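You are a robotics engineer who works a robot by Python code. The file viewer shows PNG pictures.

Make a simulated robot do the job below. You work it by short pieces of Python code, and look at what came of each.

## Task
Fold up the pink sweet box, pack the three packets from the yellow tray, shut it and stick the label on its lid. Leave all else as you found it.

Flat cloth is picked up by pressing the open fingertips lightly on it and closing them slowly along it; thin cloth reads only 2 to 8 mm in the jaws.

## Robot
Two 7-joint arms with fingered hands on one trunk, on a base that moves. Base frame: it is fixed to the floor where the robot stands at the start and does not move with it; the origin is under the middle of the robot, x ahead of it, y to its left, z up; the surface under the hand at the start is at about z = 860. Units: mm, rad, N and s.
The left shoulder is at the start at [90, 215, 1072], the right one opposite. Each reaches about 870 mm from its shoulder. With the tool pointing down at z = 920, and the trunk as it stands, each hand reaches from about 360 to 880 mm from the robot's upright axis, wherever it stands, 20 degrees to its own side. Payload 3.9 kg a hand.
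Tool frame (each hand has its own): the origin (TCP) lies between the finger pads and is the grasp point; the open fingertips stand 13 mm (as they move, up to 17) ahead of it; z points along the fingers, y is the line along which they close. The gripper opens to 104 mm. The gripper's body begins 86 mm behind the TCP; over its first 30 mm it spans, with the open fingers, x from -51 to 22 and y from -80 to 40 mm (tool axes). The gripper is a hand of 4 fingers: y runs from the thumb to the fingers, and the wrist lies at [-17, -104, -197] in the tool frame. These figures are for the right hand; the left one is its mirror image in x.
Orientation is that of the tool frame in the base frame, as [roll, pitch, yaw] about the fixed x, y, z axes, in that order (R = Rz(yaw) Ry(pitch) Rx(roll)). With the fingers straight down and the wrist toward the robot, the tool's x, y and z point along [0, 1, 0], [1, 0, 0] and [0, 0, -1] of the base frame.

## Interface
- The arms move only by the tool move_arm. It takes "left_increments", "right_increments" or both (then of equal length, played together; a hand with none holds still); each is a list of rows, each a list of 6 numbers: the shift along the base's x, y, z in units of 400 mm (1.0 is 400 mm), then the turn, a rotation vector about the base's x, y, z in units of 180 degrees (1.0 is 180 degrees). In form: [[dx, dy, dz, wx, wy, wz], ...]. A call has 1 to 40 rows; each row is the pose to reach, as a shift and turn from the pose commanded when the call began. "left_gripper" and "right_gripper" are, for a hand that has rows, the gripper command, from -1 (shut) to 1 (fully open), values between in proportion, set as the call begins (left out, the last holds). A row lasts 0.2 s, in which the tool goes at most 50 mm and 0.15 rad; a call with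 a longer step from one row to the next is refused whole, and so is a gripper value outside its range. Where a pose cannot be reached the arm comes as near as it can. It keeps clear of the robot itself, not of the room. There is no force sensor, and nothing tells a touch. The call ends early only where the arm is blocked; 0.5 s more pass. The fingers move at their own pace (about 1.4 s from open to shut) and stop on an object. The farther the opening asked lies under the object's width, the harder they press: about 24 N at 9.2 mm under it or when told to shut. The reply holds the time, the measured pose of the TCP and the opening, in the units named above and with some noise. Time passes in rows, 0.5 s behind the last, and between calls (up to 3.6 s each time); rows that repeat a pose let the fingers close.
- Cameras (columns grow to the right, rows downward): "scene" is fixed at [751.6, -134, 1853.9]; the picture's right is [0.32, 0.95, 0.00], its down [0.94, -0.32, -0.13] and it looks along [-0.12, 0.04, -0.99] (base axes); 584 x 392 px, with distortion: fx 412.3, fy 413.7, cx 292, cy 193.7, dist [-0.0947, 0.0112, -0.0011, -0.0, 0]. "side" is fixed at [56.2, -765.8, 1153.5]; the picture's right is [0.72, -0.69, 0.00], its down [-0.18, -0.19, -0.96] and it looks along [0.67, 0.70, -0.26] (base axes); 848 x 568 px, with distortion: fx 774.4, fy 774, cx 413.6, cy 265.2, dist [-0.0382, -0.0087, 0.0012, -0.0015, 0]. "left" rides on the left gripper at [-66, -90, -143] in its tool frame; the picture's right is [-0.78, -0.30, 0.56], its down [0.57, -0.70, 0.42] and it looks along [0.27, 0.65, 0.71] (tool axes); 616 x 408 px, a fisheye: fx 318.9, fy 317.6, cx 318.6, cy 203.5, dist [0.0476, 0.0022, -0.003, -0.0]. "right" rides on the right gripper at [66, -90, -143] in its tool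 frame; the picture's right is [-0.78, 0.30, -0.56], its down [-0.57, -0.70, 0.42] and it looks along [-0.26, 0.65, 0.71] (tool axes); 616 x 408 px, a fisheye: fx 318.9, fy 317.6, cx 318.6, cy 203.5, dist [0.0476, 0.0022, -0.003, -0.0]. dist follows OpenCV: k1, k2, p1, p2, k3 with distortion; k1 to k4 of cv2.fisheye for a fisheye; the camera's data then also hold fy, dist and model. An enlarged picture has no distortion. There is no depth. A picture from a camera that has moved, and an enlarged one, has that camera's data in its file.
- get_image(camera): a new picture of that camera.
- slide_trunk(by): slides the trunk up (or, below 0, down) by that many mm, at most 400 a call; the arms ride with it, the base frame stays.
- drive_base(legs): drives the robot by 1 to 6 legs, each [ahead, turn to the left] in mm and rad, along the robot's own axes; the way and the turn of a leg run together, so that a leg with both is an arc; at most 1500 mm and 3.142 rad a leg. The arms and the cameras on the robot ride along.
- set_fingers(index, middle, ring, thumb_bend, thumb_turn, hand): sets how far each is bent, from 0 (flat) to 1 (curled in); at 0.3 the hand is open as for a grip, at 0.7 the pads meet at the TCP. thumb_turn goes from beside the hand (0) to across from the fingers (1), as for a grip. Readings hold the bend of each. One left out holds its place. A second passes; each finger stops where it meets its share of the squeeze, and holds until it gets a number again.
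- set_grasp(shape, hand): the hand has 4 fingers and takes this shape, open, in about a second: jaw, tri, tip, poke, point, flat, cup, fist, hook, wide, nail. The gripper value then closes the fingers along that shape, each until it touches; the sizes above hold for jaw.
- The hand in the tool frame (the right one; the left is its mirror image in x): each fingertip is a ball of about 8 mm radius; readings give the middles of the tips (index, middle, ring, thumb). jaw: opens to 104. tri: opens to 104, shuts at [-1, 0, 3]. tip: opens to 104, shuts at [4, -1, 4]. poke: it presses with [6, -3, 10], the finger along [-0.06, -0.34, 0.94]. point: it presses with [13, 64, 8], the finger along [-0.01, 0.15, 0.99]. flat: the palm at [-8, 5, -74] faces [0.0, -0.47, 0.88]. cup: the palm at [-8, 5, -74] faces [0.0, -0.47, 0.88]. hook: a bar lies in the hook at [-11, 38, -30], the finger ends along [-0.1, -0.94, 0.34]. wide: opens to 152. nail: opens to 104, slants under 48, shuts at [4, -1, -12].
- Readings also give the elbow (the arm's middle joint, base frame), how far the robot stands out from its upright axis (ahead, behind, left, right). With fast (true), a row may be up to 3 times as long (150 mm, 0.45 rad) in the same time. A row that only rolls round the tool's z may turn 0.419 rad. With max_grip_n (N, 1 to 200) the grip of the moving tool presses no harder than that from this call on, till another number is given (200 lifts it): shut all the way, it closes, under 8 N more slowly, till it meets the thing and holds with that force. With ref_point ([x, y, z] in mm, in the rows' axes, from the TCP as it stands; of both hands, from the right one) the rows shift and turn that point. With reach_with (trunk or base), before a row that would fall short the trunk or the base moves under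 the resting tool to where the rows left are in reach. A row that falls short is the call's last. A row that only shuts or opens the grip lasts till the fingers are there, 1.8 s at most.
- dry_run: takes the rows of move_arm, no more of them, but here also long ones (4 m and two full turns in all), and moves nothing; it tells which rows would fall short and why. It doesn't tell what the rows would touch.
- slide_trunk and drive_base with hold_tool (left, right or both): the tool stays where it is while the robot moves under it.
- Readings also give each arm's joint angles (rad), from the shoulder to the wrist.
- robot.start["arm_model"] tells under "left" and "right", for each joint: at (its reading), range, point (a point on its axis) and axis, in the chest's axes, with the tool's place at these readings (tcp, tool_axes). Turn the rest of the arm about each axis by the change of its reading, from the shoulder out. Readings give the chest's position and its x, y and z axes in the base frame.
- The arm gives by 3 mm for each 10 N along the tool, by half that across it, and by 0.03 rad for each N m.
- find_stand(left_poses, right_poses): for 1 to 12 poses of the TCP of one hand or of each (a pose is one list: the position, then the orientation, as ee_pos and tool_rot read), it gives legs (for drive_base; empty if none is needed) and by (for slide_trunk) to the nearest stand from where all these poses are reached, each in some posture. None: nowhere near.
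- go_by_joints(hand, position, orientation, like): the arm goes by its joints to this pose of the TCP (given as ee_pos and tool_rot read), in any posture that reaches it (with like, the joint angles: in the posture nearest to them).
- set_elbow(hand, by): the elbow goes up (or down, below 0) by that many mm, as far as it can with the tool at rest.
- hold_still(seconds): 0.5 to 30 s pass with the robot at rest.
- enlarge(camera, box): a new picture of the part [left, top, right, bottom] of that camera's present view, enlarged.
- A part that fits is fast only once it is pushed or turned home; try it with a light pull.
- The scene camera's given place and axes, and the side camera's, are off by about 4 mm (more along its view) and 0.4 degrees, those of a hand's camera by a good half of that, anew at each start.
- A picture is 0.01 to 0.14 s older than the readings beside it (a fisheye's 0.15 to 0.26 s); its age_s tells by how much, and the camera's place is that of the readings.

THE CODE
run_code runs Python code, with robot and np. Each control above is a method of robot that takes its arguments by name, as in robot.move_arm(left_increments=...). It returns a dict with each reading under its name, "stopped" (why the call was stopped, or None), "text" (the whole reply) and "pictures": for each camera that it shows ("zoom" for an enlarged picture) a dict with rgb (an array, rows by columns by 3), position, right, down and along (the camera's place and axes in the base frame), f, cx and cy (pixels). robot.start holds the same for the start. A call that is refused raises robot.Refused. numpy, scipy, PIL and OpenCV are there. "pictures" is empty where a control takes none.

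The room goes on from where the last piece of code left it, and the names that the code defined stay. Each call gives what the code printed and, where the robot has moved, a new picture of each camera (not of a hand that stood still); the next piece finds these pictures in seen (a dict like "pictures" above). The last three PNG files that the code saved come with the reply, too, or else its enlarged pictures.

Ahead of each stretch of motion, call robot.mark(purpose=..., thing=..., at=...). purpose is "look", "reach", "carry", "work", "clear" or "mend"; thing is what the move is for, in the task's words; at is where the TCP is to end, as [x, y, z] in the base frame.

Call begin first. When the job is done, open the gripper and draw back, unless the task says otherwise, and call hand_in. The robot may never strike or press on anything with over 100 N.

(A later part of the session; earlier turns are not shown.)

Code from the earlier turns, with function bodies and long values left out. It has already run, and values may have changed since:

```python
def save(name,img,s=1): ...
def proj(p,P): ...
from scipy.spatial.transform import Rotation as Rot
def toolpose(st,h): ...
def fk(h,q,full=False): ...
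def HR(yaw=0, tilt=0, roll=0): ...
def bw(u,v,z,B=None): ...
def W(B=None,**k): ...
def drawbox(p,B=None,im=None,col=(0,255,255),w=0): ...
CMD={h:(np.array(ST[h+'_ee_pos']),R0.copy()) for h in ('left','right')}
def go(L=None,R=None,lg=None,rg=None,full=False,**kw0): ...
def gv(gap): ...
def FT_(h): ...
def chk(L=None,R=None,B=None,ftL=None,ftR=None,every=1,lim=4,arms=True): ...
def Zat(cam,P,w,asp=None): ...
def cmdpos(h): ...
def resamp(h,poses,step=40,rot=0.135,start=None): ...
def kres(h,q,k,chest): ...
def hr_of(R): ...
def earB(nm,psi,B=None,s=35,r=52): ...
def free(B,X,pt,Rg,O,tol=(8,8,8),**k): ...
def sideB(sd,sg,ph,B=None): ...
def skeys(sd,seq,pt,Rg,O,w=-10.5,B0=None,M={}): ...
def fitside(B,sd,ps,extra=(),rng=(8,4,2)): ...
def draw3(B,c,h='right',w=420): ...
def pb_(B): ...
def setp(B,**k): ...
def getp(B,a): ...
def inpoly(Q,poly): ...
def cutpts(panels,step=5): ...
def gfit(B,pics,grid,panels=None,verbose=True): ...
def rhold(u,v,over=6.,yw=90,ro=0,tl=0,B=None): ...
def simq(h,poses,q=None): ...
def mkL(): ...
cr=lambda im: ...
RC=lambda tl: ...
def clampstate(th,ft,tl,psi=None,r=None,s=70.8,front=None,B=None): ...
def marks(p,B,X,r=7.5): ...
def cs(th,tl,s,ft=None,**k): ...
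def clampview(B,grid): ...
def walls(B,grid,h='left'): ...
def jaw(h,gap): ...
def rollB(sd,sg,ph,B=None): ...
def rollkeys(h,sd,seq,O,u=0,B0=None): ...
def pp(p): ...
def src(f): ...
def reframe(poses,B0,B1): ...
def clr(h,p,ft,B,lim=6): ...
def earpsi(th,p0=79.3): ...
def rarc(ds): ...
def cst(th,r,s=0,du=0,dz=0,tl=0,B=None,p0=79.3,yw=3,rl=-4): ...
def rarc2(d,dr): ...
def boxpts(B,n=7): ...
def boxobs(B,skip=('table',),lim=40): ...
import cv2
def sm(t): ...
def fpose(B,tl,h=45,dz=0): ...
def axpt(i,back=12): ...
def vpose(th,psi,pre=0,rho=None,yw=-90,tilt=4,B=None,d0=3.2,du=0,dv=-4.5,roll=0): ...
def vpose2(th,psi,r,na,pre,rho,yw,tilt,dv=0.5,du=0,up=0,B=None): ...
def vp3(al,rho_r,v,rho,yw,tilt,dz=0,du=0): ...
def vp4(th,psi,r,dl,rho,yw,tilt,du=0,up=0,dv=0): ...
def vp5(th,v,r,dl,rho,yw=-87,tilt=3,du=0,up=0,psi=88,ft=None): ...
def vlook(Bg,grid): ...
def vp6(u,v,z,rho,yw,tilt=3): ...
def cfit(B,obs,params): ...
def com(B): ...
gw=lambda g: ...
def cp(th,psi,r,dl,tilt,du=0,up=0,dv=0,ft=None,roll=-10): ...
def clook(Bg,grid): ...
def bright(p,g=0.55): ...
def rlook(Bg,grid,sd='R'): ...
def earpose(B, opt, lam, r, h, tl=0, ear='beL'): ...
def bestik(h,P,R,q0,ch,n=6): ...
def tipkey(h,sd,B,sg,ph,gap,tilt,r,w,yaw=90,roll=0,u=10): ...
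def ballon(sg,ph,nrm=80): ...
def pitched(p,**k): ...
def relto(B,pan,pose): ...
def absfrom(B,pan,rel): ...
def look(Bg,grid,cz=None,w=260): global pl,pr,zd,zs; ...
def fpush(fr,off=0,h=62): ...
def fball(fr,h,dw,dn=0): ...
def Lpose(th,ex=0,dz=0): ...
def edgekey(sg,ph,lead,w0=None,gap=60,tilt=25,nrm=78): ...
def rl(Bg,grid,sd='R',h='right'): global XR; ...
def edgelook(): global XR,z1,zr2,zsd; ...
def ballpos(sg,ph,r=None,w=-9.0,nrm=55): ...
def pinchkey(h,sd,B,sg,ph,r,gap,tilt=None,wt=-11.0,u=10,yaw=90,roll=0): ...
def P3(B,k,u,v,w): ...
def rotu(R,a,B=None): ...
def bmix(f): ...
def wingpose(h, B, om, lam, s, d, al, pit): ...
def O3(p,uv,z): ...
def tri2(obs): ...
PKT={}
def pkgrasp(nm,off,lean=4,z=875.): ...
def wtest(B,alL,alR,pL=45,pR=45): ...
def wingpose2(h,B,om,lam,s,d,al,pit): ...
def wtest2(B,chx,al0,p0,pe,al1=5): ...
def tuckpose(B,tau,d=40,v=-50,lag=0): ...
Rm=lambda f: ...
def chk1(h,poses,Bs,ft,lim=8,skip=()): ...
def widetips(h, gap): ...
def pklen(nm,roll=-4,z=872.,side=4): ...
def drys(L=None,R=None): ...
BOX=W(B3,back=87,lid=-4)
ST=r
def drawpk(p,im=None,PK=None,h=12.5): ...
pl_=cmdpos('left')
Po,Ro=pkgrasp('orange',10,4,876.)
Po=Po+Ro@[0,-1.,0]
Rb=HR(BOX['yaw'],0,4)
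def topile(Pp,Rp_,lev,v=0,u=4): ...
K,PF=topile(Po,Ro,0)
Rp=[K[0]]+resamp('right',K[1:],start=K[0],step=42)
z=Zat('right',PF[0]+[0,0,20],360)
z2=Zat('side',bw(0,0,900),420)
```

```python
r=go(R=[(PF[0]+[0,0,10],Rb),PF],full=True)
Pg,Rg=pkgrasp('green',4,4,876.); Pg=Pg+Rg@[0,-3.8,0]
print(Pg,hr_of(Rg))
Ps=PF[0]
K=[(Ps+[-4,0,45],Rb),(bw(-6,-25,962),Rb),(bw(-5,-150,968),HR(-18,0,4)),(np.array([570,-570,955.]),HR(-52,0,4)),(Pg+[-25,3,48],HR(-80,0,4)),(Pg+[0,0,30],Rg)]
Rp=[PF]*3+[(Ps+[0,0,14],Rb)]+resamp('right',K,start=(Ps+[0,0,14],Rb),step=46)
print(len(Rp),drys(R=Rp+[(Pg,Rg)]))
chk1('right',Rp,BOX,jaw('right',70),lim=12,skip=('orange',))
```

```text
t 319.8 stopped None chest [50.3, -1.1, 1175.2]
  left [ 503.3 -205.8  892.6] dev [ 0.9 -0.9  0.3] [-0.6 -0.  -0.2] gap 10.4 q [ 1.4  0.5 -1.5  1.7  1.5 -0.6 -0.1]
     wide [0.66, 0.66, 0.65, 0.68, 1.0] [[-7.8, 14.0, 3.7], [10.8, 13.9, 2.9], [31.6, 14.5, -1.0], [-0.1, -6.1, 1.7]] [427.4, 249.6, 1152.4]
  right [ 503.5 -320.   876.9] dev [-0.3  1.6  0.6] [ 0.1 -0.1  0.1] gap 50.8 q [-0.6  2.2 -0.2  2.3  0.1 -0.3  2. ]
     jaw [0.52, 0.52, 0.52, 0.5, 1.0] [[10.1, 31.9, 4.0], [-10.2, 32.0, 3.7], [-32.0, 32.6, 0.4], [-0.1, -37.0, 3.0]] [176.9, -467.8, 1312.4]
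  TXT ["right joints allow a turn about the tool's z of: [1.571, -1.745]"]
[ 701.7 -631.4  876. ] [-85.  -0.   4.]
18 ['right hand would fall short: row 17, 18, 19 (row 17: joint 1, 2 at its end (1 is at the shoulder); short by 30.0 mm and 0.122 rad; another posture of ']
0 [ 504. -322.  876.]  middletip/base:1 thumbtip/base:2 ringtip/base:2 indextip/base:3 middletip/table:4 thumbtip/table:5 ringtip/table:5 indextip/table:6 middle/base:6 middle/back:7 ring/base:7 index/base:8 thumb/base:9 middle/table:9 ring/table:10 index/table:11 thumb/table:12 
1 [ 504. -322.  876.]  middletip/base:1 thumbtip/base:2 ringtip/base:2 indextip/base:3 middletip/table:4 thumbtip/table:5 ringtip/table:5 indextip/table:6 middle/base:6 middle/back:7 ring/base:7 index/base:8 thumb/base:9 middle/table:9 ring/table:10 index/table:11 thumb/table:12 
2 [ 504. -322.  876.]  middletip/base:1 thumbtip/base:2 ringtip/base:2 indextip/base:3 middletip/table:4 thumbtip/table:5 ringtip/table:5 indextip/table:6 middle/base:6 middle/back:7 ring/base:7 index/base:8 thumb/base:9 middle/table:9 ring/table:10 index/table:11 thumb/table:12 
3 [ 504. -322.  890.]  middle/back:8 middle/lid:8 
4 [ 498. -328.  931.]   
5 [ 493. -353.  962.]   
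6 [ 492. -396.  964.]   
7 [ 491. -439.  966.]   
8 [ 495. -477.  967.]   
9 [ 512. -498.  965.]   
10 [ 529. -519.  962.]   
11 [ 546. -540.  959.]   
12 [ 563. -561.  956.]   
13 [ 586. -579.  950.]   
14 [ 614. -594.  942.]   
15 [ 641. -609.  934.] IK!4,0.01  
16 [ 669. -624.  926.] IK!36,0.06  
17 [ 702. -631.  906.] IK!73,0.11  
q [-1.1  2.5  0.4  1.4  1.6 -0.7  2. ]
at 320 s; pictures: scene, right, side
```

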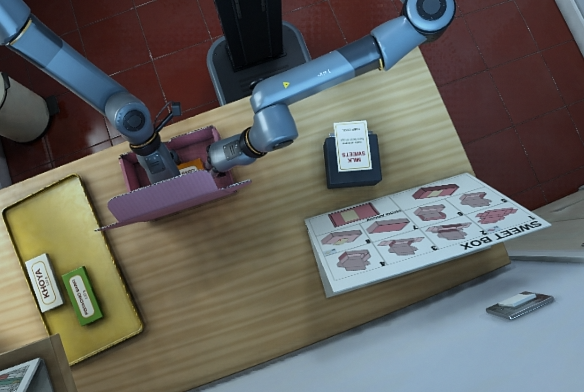

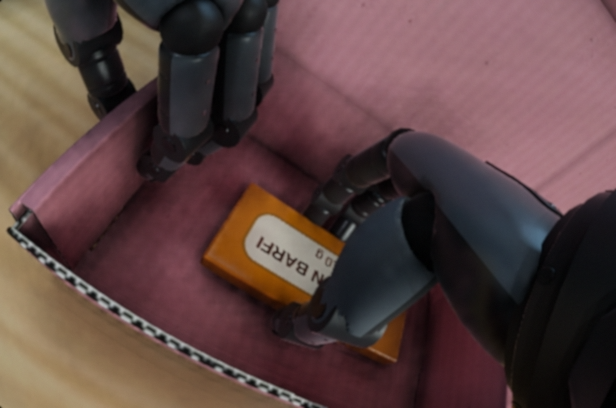

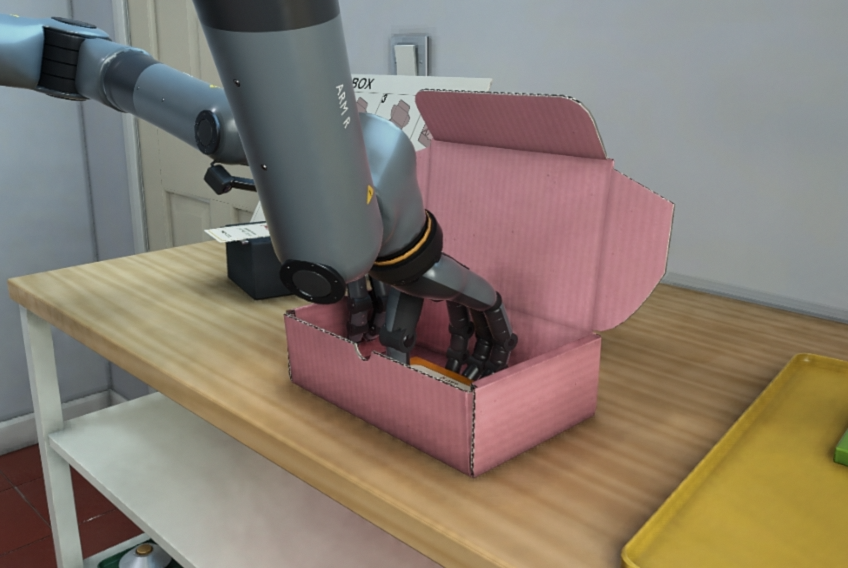

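```python
def outpath(Ps,via,Pg,Rg,h=30):
    K=[(Ps+[-4,0,45],Rb),(bw(-6,-25,962),Rb),(bw(-8,-150,965),HR(via[0],0,4))]+[(np.array(p[:3],float),HR(p[3],0,4)) for p in via[1]]+[(Pg+[-25,0,h+16],HR(hr_of(Rg)[0]+6,0,4)),(Pg+[0,0,h],Rg)]
    return [(Ps+[0,0,14],Rb)]+resamp('right',K,start=(Ps+[0,0,14],Rb),step=46)
for via in [(-5,[(510,-600,935,-12),(590,-635,925,-45)]),(-2,[(500,-620,930,-5),(570,-650,920,-35)]),(-2,[(490,-650,930,0),(570,-665,920,-30)]),(-10,[(520,-590,925,-25),(600,-625,920,-55)]),(-2,[(530,-600,925,-5),(620,-630,920,-35)]),(-2,[(540,-580,925,-2),(640,-620,920,-30)])]:
    Rp=outpath(Ps,via,Pg,Rg); print(via,len(Rp),drys(R=Rp+[(Pg,Rg)]))
```

```text
(-5, [(510, -600, 935, -12), (590, -635, 925, -45)]) 18 ['every row is in reach']
(-2, [(500, -620, 930, -5), (570, -650, 920, -35)]) 20 ['every row is in reach']
(-2, [(490, -650, 930, 0), (570, -665, 920, -30)]) 21 ['every row is in reach']
(-10, [(520, -590, 925, -25), (600, -625, 920, -55)]) 16 ['every row is in reach']
(-2, [(530, -600, 925, -5), (620, -630, 920, -35)]) 19 ['every row is in reach']
(-2, [(540, -580, 925, -2), (640, -620, 920, -30)]) 19 ['every row is in reach']
at 320 s; pictures: scene, side
```

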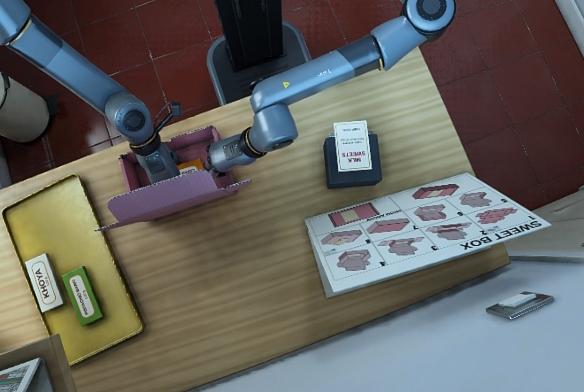

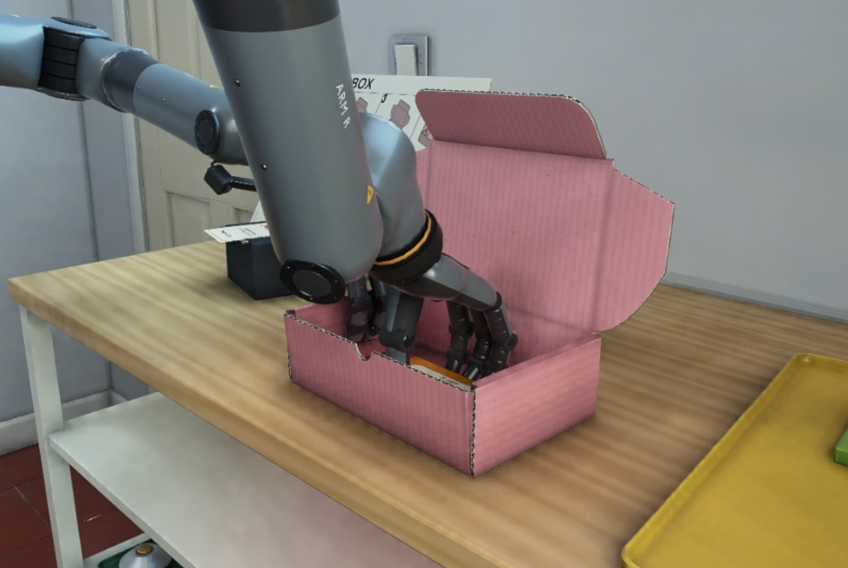

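```python
via=(-5,[(510,-600,935,-12),(590,-635,925,-45)])
Rp=[PF]*3+outpath(Ps,via,Pg,Rg,26)
chk1('right',Rp[3:],BOX,jaw('right',70),lim=12,skip=('orange',))
robot.mark(purpose='clear',thing='orange packet',at=Rp[6][0].tolist())
go(R=Rp[:6],rg=gv(70))
robot.mark(purpose='reach',thing='green packet',at=Pg.tolist())
r=go(R=Rp[6:],full=True)
PK2={k:PKT[k] for k in ('green','white')}
z=Zat('right',Pg,300); save('a.png',drawpk(bright(z,.8),PK=PK2),1.3)
z2=Zat('scene',[660,-680,880],130); save('b.png',drawpk(z2,PK=PK2),1.3)
```

```text
0 [ 504. -322.  890.]  middle/back:8 middle/lid:8 
1 [ 498. -329.  933.]   
2 [ 493. -358.  962.]   
3 [ 491. -403.  963.]   
4 [ 488. -448.  964.]   
5 [ 491. -492.  960.]   
6 [ 499. -536.  950.]   
7 [ 506. -579.  940.]   
8 [ 520. -604.  934.]   
9 [ 538. -612.  931.]   
10 [ 557. -620.  929.]   
11 [ 575. -628.  927.]   
12 [ 594. -635.  925.]   
13 [ 613. -634.  923.] IK!12,0.08  
14 [ 633. -633.  922.] IK!24,0.16  
15 [ 652. -632.  920.] IK!23,0.03  
16 [ 671. -632.  918.] IK!42,0.06  
17 [ 702. -631.  902.] IK!75,0.12 middletip/tray:8 thumbtip/tray:10 ringtip/tray:10 indextip/tray:10 
q [-1.1  2.5  0.4  1.4  1.5 -0.7  2.1]
t 322.5 stopped None chest [50.5, -0.7, 1174.7]
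  left [ 503.  -205.4  892.6] dev [ 0.6 -0.5  0.3] [-0.6  0.1 -0.2] gap 10.4 q [ 1.4  0.5 -1.5  1.7  1.5 -0.6 -0.1]
  right [ 492.7 -355.7  963.1] dev [0.1 1.9 0.8] [ 0.2  0.1 -0. ] gap 71.0 q [ 0.1  2.5 -0.7  2.4  0.1 -0.1  2.1]
  TXT ["right joints allow a turn about the tool's z of: [0.175, -6.283]"]
t 327.1 stopped None chest [50.3, -1.1, 1175.0]
  left [ 503.4 -205.6  892.5] dev [ 1.  -0.7  0.2] [-0.6 -0.  -0.2] gap 10.4 q [ 1.4  0.5 -1.5  1.7  1.5 -0.6 -0.1]
     wide [0.66, 0.66, 0.66, 0.68, 1.0] [[-7.8, 14.0, 3.7], [10.8, 13.9, 2.9], [31.6, 14.5, -1.0], [0.1, -6.3, 1.3]] [427.4, 249.6, 1152.4]
  right [ 631.5 -632.5  923.6] dev [-70.2  -1.1  21.6] [-0.1 -0.2 22.7] gap 71.0 q [-1.2  2.6  0.2  1.4  1.7 -0.5  1.6]
     jaw [0.43, 0.43, 0.44, 0.42, 0.99] [[10.5, 41.8, 3.5], [-10.8, 42.7, 4.3], [-32.9, 41.8, -0.5], [0.4, -44.1, 2.6]] [288.9, -413.3, 1297.0]
  TXT ['right hand out of reach, approached as far as the arm can: row 13 (row 13: joint 1, 2 at its end (1 is at the shoulder); short by 21.0 mm and 0.14 rad)', "right joints allow a turn about the tool's z of: [0.0, -0.349]"]
Traceback (most recent call last):
  File "code269", line 7, in <module>
    r=go(R=Rp[6:],full=True)
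  File "code14", line 36, in go
    if r['stopped'] or 'short' in r['text']: raise RuntimeError('stopped: '+str(r['stopped']))
                                             ^^^^^^^^^^^^^^^^^^^^^^^^^^^^^^^^^^^^^^^^^^^^^^^^^
RuntimeError: stopped: None
at 327 s; pictures: scene, right, side
```

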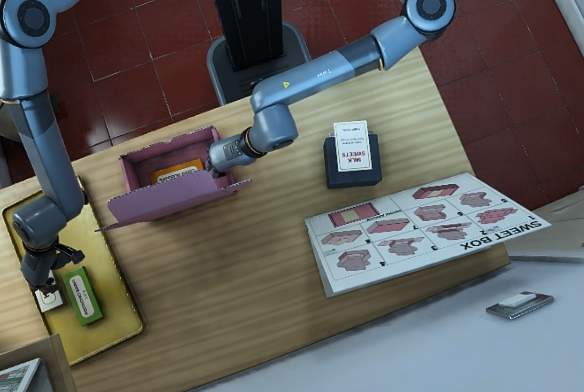

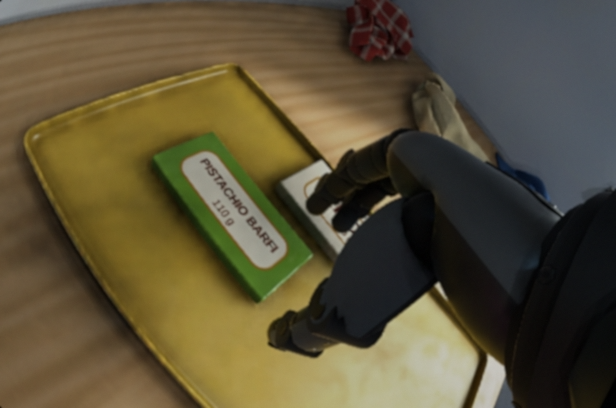

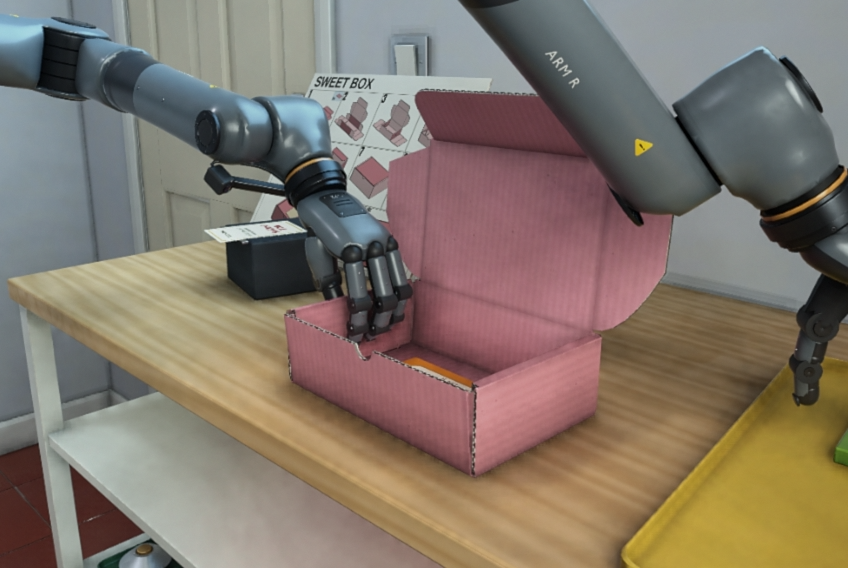

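```python
Pm,Rm=toolpose(ST,'right'); print(Pm,hr_of(Rm))
CMD['right']=(Pm.copy(),Rm); Pc=cmdpos('right'); print(Pc-Pm)
print(robot.dry_run(right_increments=[[0]*6])['text'])
# wrist/elbow geometry
q=np.array(ST['right_joint angles']); ch=np.array(ST['chest position'])
p,r_,PP,AA=fk('right',q,True); print((PP+ch).round(0))
for tgt in [(590,-640,-45),(560,-630,-35),(540,-625,-25),(520,-620,-15),(560,-660,-20),(590,-680,-20)]:
    K=[(np.array([tgt[0],tgt[1],925.]),HR(tgt[2],0,4)),(Pg+[-25,0,42],HR(-79,0,4)),(Pg+[0,0,26],Rg)]
    Rp=resamp('right',K,step=46); print(tgt,len(Rp),drys(R=Rp))
```

```text
[ 631.5 -632.5  923.6] [-62.   0.   4.]
[-0.4 -0.1 -0.6]
every row is in reach
right fingertips at the last pose, as now bent (base frame): [[661.0, -664.0, 920.0], [642.0, -675.0, 919.0], [622.0, -685.0, 921.0], [610.0, -594.0, 920.0]]
[[ 120. -154. 1175.]
 [ 101. -220. 1187.]
 [ 152. -278. 1228.]
 [ 287. -414. 1299.]
 [ 374. -458. 1242.]
 [ 555. -555. 1117.]
 [ 574. -583. 1074.]]
(590, -640, -45) 8 ['right hand would fall short: row 5, 6, 7, 8 (row 5: joint 1, 2 at its end (1 is at the shoulder); short by 8.0 mm and 0.052 rad; another posture of th']
(560, -630, -35) 10 ['right hand would fall short: row 8, 9, 10 (row 8: joint 1, 2 at its end (1 is at the shoulder); short by 20.0 mm and 0.122 rad; another posture of the']
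(540, -625, -25) 13 ['right hand would fall short: row 11, 12, 13 (row 11: joint 1, 2 at its end (1 is at the shoulder); short by 22.0 mm and 0.14 rad; another posture of t']
(520, -620, -15) 16 ['every row is in reach']
(560, -660, -20) 14 ['right hand would fall short: row 11, 12, 13, 14 (row 11: joint 1, 2 at its end (1 is at the shoulder); short by 16.0 mm and 0.14 rad; another posture ']
(590, -680, -20) 14 ['right hand would fall short: row 4, 5, 6, 7, 8, 9, 10, 11, 12, 13, 14 (row 4: joint 1 at its end (1 is at the shoulder); short by 6.0 mm and 0.07 rad;']
at 327 s; pictures: scene, side
```

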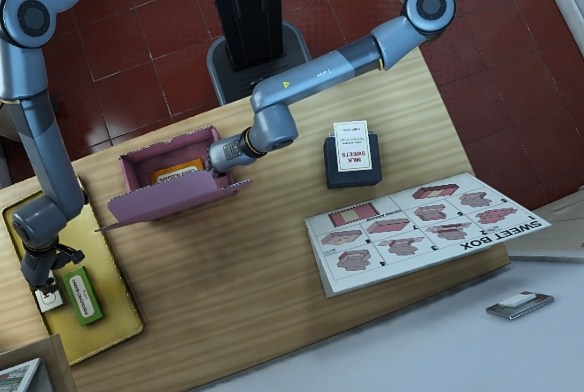

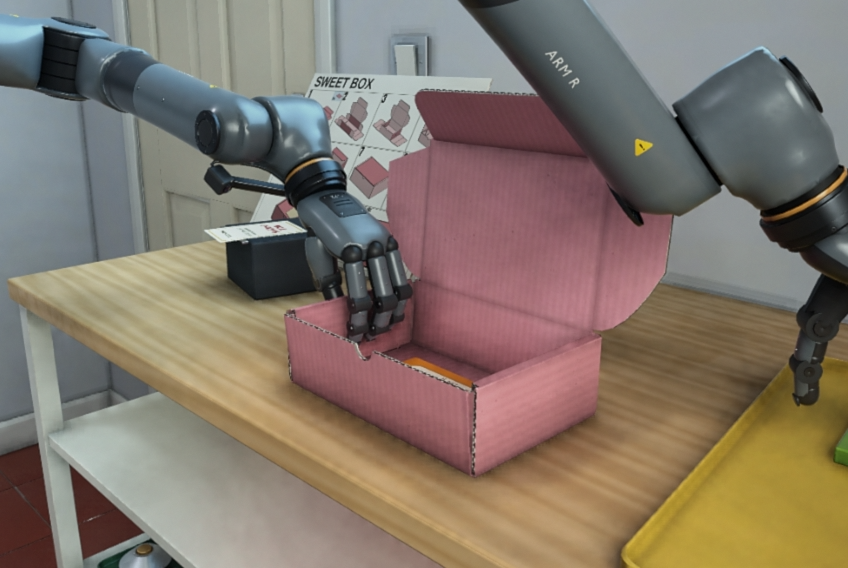

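```python
PK2={k:PKT[k] for k in ('green','white')}
zA=Zat('right',[690,-660,875],260); save('a.png',drawpk(bright(zA,.8),PK=PK2),1.4); save('b.png',bright(zA,.8)['rgb'],1.4); print(zA['rgb'].shape)
```

```text
(616, 616, 3)
at 327 s; pictures: a.png, b.png
```

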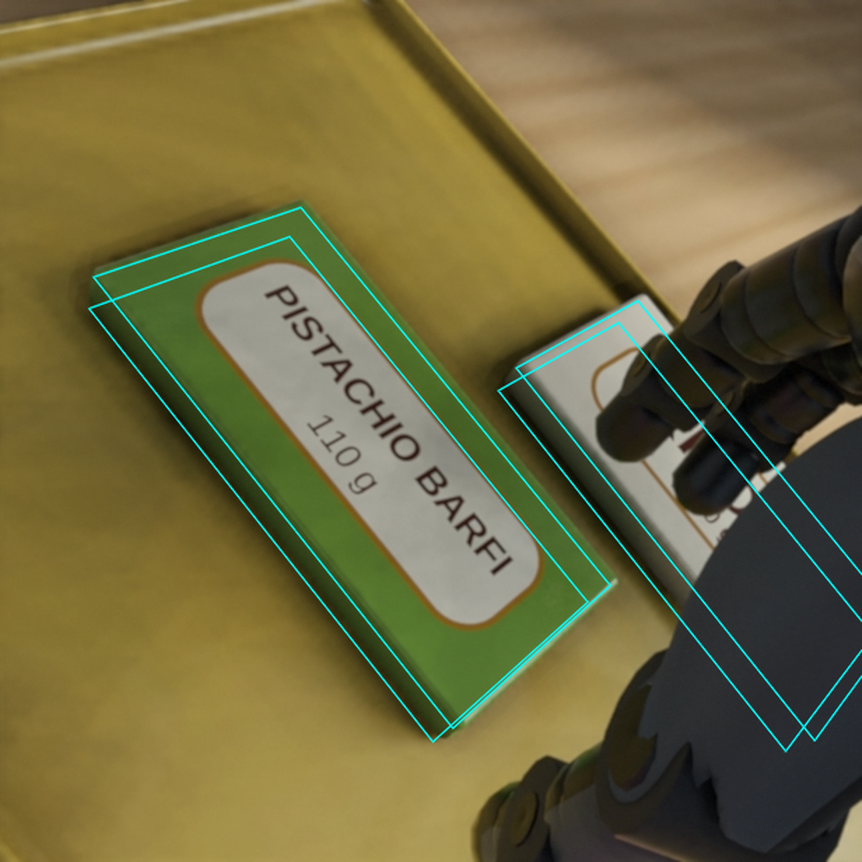

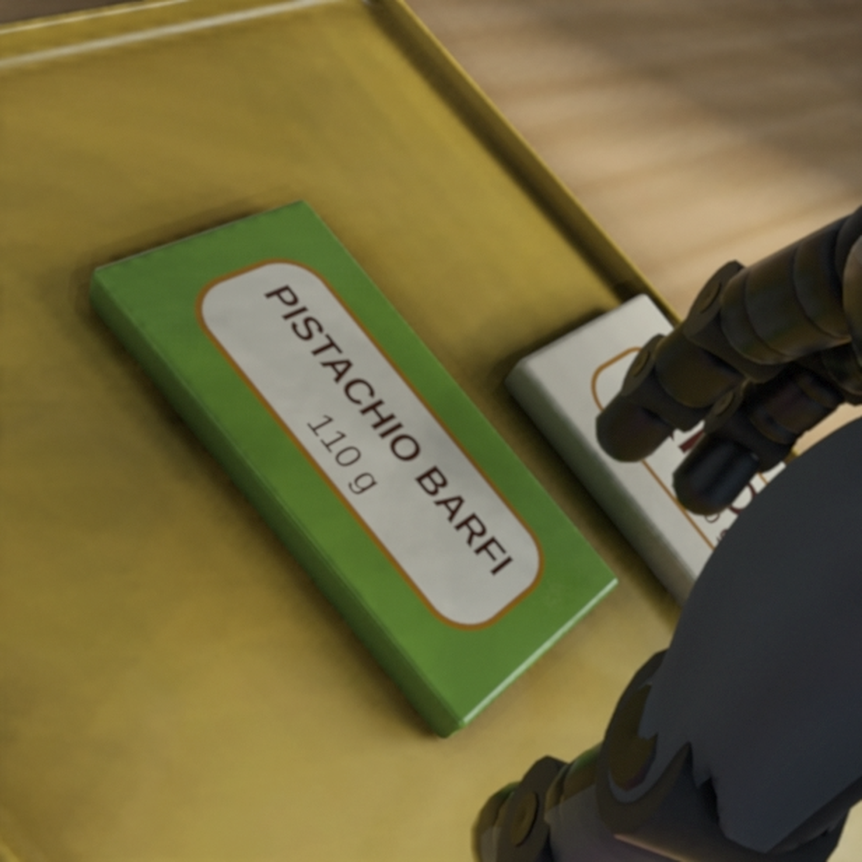

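```python
G=np.array([O3(zA,np.array(p)/1.4,876.5) for p in [(96,270),(303,201),(617,580),(461,726),(520,362),(647,295)]]); print(G.round(1))
cg=G[:4].mean(0); ag=np.degrees(np.arctan2(*((G[0]+G[1])-(G[2]+G[3]))[1::-1])); print(cg,ag,np.linalg.norm(G[0]-G[1]),np.linalg.norm(G[2]-G[3]),np.linalg.norm(G[0]-G[3]))
PKT['green']=(np.array([cg[0],cg[1],876.5]),ag)
n=np.array([-np.sin(np.radians(ag)),np.cos(np.radians(ag)),0]); print('lateral',((G-cg)@n).round(1))
Pg,Rg=pkgrasp('green',6,4,876.); Pg=Pg+Rg@[0,-3.8,0]
K=[(np.array([515,-618,925.]),HR(-13,0,4)),(Pg+[-25,0,42],HR(-79,0,4)),(Pg+[0,0,22],Rg)]
Rp=resamp('right',K,step=46); t=drys(R=Rp); print(len(Rp),t)
if 'every' in t[0]:
    robot.mark(purpose='mend',thing='green packet',at=Rp[-1][0].tolist())
    r=go(R=Rp,full=True)
    PK2={k:PKT[k] for k in ('green','white')}
    z=Zat('right',Pg+[0,-20,0],220); im=drawpk(bright(z,.7),PK=PK2)
    Pm,Rm=toolpose(ST,'right')
    for x in np.array(ST['right_fingertips'])@Rm.T+Pm:
        u=proj(z,x)[0]; rr=np.linalg.norm(proj(z,x+8*z['right'])[0]-u); cv2.circle(im,(int(u[0]),int(u[1])),int(rr),(255,255,0),1,cv2.LINE_AA)
    save('a.png',im,1.4)
```

```text
[[ 759.9 -602.6  876.5]
 [ 765.4 -658.4  876.5]
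 [ 637.  -671.6  876.5]
 [ 631.  -615.2  876.5]
 [ 700.9 -687.   876.5]
 [ 704.6 -745.3  876.5]]
[ 698.3 -636.9  876.5] 5.739104192418962 56.083217500450864 56.672153050057766 129.54743079880268
lateral [  28.   -28.   -28.3   28.3  -50.1 -108.4]
16 ['every row is in reach']
t 330.8 stopped None chest [49.3, 0.6, 1177.5]
  left [ 501.3 -204.5  894.5] dev [-1.1  0.4  2.2] [-0.6 -0.  -0.1] gap 10.4 q [ 1.4  0.5 -1.5  1.7  1.5 -0.6 -0.1]
     wide [0.66, 0.67, 0.66, 0.68, 1.0] [[-8.5, 13.8, 3.5], [10.7, 13.0, 3.9], [31.4, 14.4, -1.4], [-0.7, -6.1, 1.1]] [425.9, 252.1, 1153.5]
  right [ 706.1 -630.7  900.1] dev [2.2 1.9 2.1] [-0.  0.  0.] gap 71.0 q [ 0.9  1.  -0.7  0.8  0.6 -1.3  1.5]
     jaw [0.43, 0.43, 0.44, 0.42, 0.99] [[10.5, 41.8, 3.5], [-10.8, 42.7, 4.3], [-32.9, 41.8, -0.5], [0.4, -44.1, 2.6]] [335.2, -415.1, 1103.0]
  TXT ["right joints allow a turn about the tool's z of: [0.175, -1.571]"]
at 331 s; pictures: scene, right, side, a.png
```

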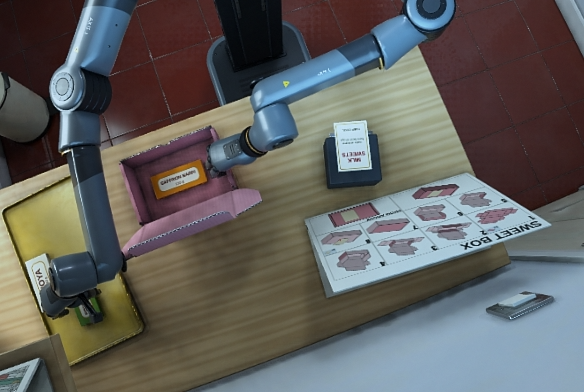

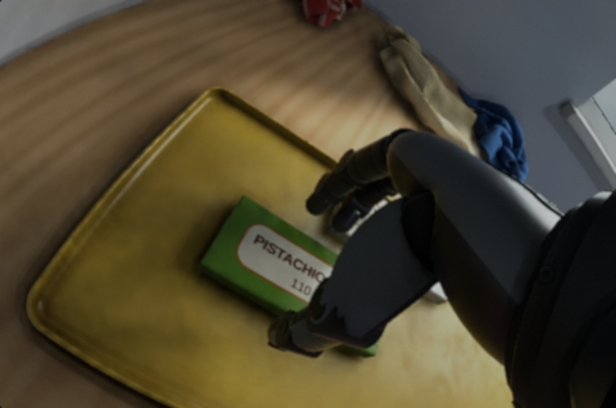

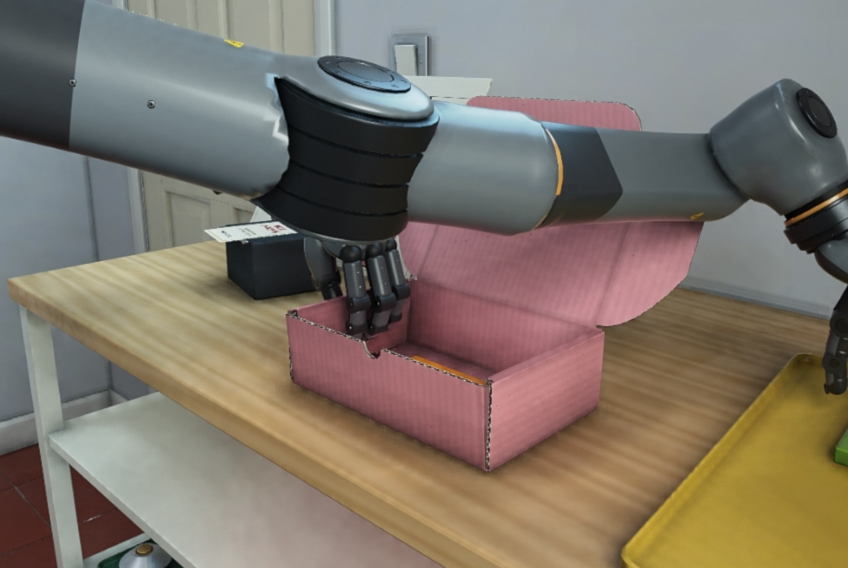

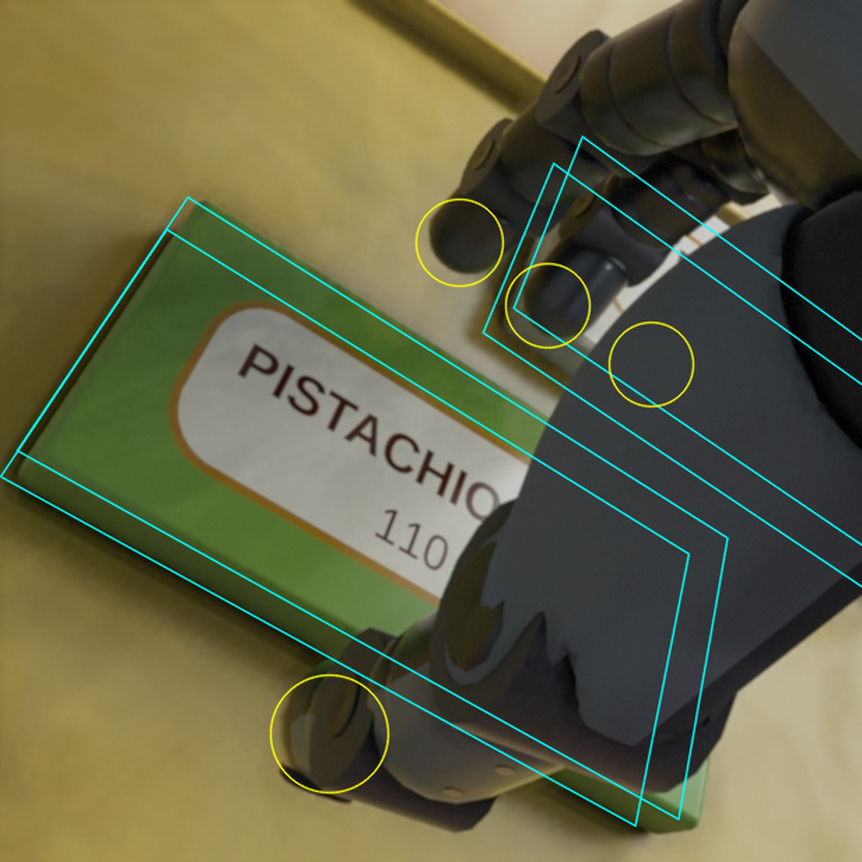

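```python
B4=look(W(BOX,x=506,y=-320,yaw=3,back=87,lid=-20),[{'x':(8,2),'y':(6,2),'yaw':(4,1)},{'lid':(15,2.5),'wingR':(20,5)},{'back':(6,2),'lid':(6,2)},{'tuck':(12,4)}])
q=np.array(ST['right_joint angles']); ch=np.array(ST['chest position'])
p,r_,PP,AA=fk('right',q,True); print((PP+ch).round(0))
```

```text
gfit {'x': 509.1, 'y': -320.9, 'yaw': 2.5, 'lid': -25.2, 'wingR': -13.3, 'back': 84.1, 'tuck': 44.9} 762
[[ 119. -153. 1178.]
 [ 135. -220. 1185.]
 [ 188. -284. 1159.]
 [ 334. -416. 1103.]
 [ 438. -455. 1082.]
 [ 666. -529. 1095.]
 [ 672. -561. 1052.]]
at 331 s; pictures: a.png, b.png, c.png
```

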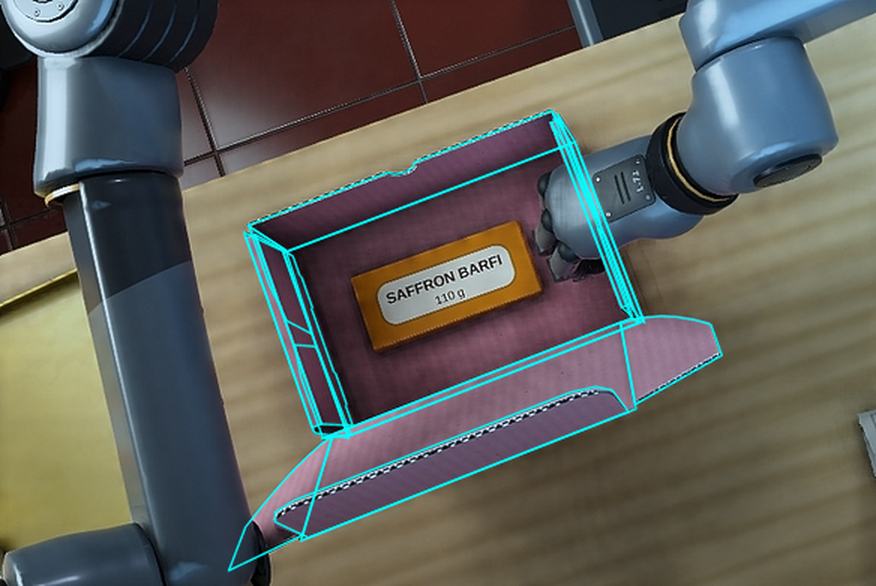

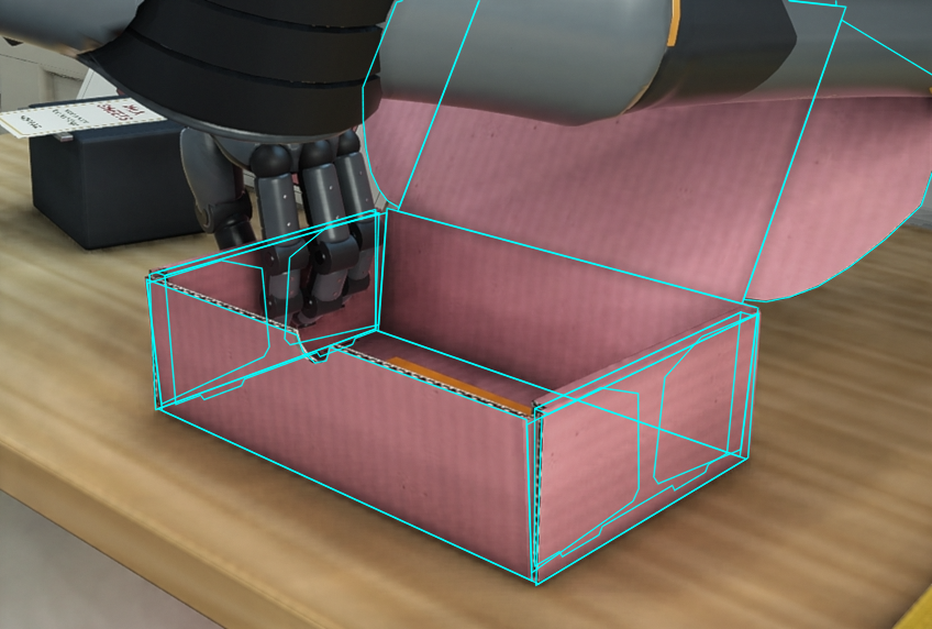

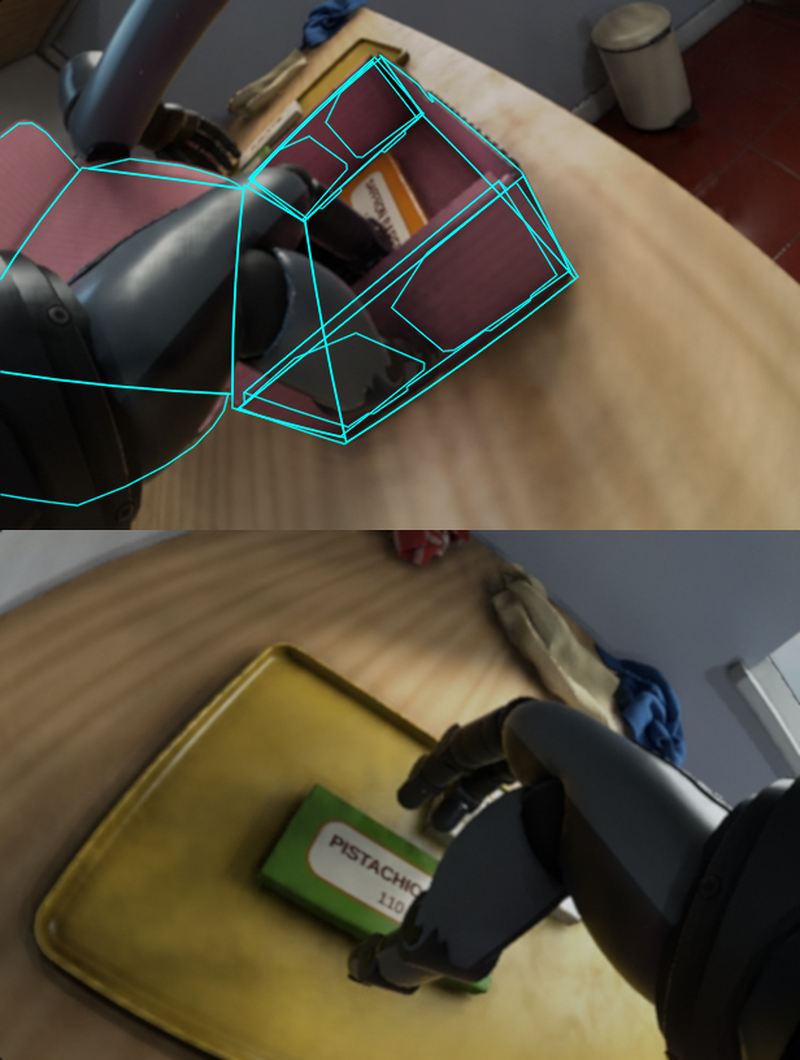

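```python
PL,RL=CMD['left']
def carry(Pp,Rp_,B,lev,u=4,v=0,way=0):
    Rb=HR(B['yaw'],0,4); zf=876.3+lev*12.9; y0=hr_of(Rp_)[0]
    K=[(Pp+[-12,6,42],Rp_),(np.array([575,-545,950.]),HR(0.55*y0+0.45*B['yaw'],0,4)),(bw(-14,-190,966,B),HR(B['yaw']-12,0,4)),(bw(-10,v-45,968,B),Rb),(bw(u-4,v-8,955,B),Rb),(bw(u,v,zf+22,B),Rb)]
    s=(Pp+[0,0,13],Rp_)
    return [s]+resamp('right',K,start=s,step=44)+[(bw(u,v,zf+7,B),Rb),(bw(u,v,zf,B),Rb)]
for pos in ((490,-180,-10),(505,-190,-10),(520,-200,-8),(520,-230,-6),(515,-255,-4)):
    Bq=W(B4,x=pos[0],y=pos[1],yaw=pos[2],lid=-10,wingR=-4,back=86)
    Lq=reframe([(PL,RL)],B4,Bq)
    Lp=resamp('left',Lq,step=45)
    Rp=[CMD['right']]*len(Lp)+[(Pg,Rg)]+carry(Pg,Rg,Bq,1)
    print(pos,len(Rp),drys(L=Lp,R=Rp))
```

```text
(490, -180, -10) 24 ["right hand would fall short: row 17, 18, 19, 20, 21, 22, 23, 24 (row 17: the arm would meet the robot's body; short by 20.0 mm and 0.035 rad; another "]
(505, -190, -10) 23 ['every row is in reach']
(520, -200, -8) 22 ['every row is in reach']
(520, -230, -6) 22 ['every row is in reach']
(515, -255, -4) 21 ['every row is in reach']
at 331 s; pictures: scene, side
```

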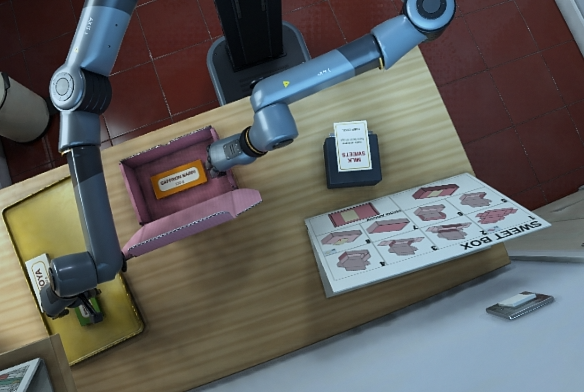

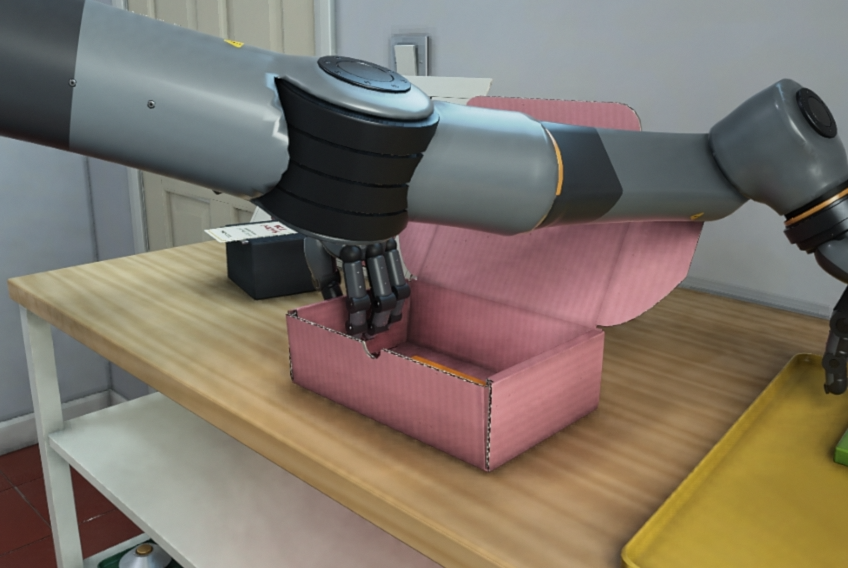

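```python
Bq=W(B4,x=512.,y=-200.,yaw=-8.,lid=-10,wingR=-4,back=86)
wtest2(W(Bq,lid=0,wingR=0),(50,0,1176),65,38,10)
Bref=W(B4,x=507,yaw=1.)
Lq=reframe([(PL,RL)],Bref,Bq)
mid=reframe([(PL,RL)],Bref,W(Bq,x=503,y=-300,yaw=-0.5))
Lp=mid+resamp('left',Lq,step=32,start=mid[0])
chk1('left',Lp[-1:],Bq,FT_('left'),lim=15,skip=('sideL','inL','feL','beL','rimL'))
robot.mark(purpose='mend',thing='pink sweet box',at=Lp[-1][0].tolist())
r=go(L=Lp,full=True)
B5=look(Bq,[{'x':(10,2),'y':(6,2),'yaw':(5,1)},{'lid':(15,2.5),'wingR':(15,5)},{'back':(4,2),'lid':(6,2)},{'tuck':(12,4)}])
```

```text
65 38 10 ['ok', 'ok', 'ok', 'ok', ' l:ring/tuck-1 r:ring/tuck-1'] [ 1.   0.5 -0.5  1.5  1.9 -1.6 -2.1] [ 0.5  1.1 -0.2  1.1 -1.   2.   0.3]
0 [526. -85. 892.]   
q [ 1.2  0.8 -1.3  1.8  1.8 -0.8 -0.6]
t 332.4 stopped None chest [49.2, 0.5, 1177.4]
  left [524.9 -85.3 894.5] dev [-0.7 -0.6  2.2] [-0.6  0.2 -0.1] gap 9.1 q [ 1.2  0.8 -1.3  1.8  1.8 -0.8 -0.6]
     wide [0.66, 0.66, 0.67, 0.68, 1.0] [[-8.5, 13.8, 3.5], [10.7, 13.0, 3.9], [30.6, 12.8, -1.3], [1.1, -6.6, 0.9]] [399.4, 340.3, 1146.3]
  right [ 704.6 -630.9  896.9] dev [ 0.7  1.7 -1.1] [-0.1 -0.1  0.3] gap 71.0 q [ 0.9  1.  -0.7  0.8  0.6 -1.3  1.5]
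     jaw [0.43, 0.43, 0.44, 0.42, 0.99] [[10.5, 41.8, 3.5], [-10.8, 42.7, 4.3], [-32.9, 41.8, -0.5], [0.4, -44.1, 2.6]] [334.4, -417.8, 1103.5]
  TXT ["left joints allow a turn about the tool's z of: [2.618, -3.142]"]
gfit {'x': 511.2, 'y': -200.3, 'yaw': -7.9, 'lid': -14.9, 'wingR': -4.3, 'back': 88.8, 'tuck': 45.5} 689
at 332 s; pictures: scene, left, side, a.png, b.png, c.png
```

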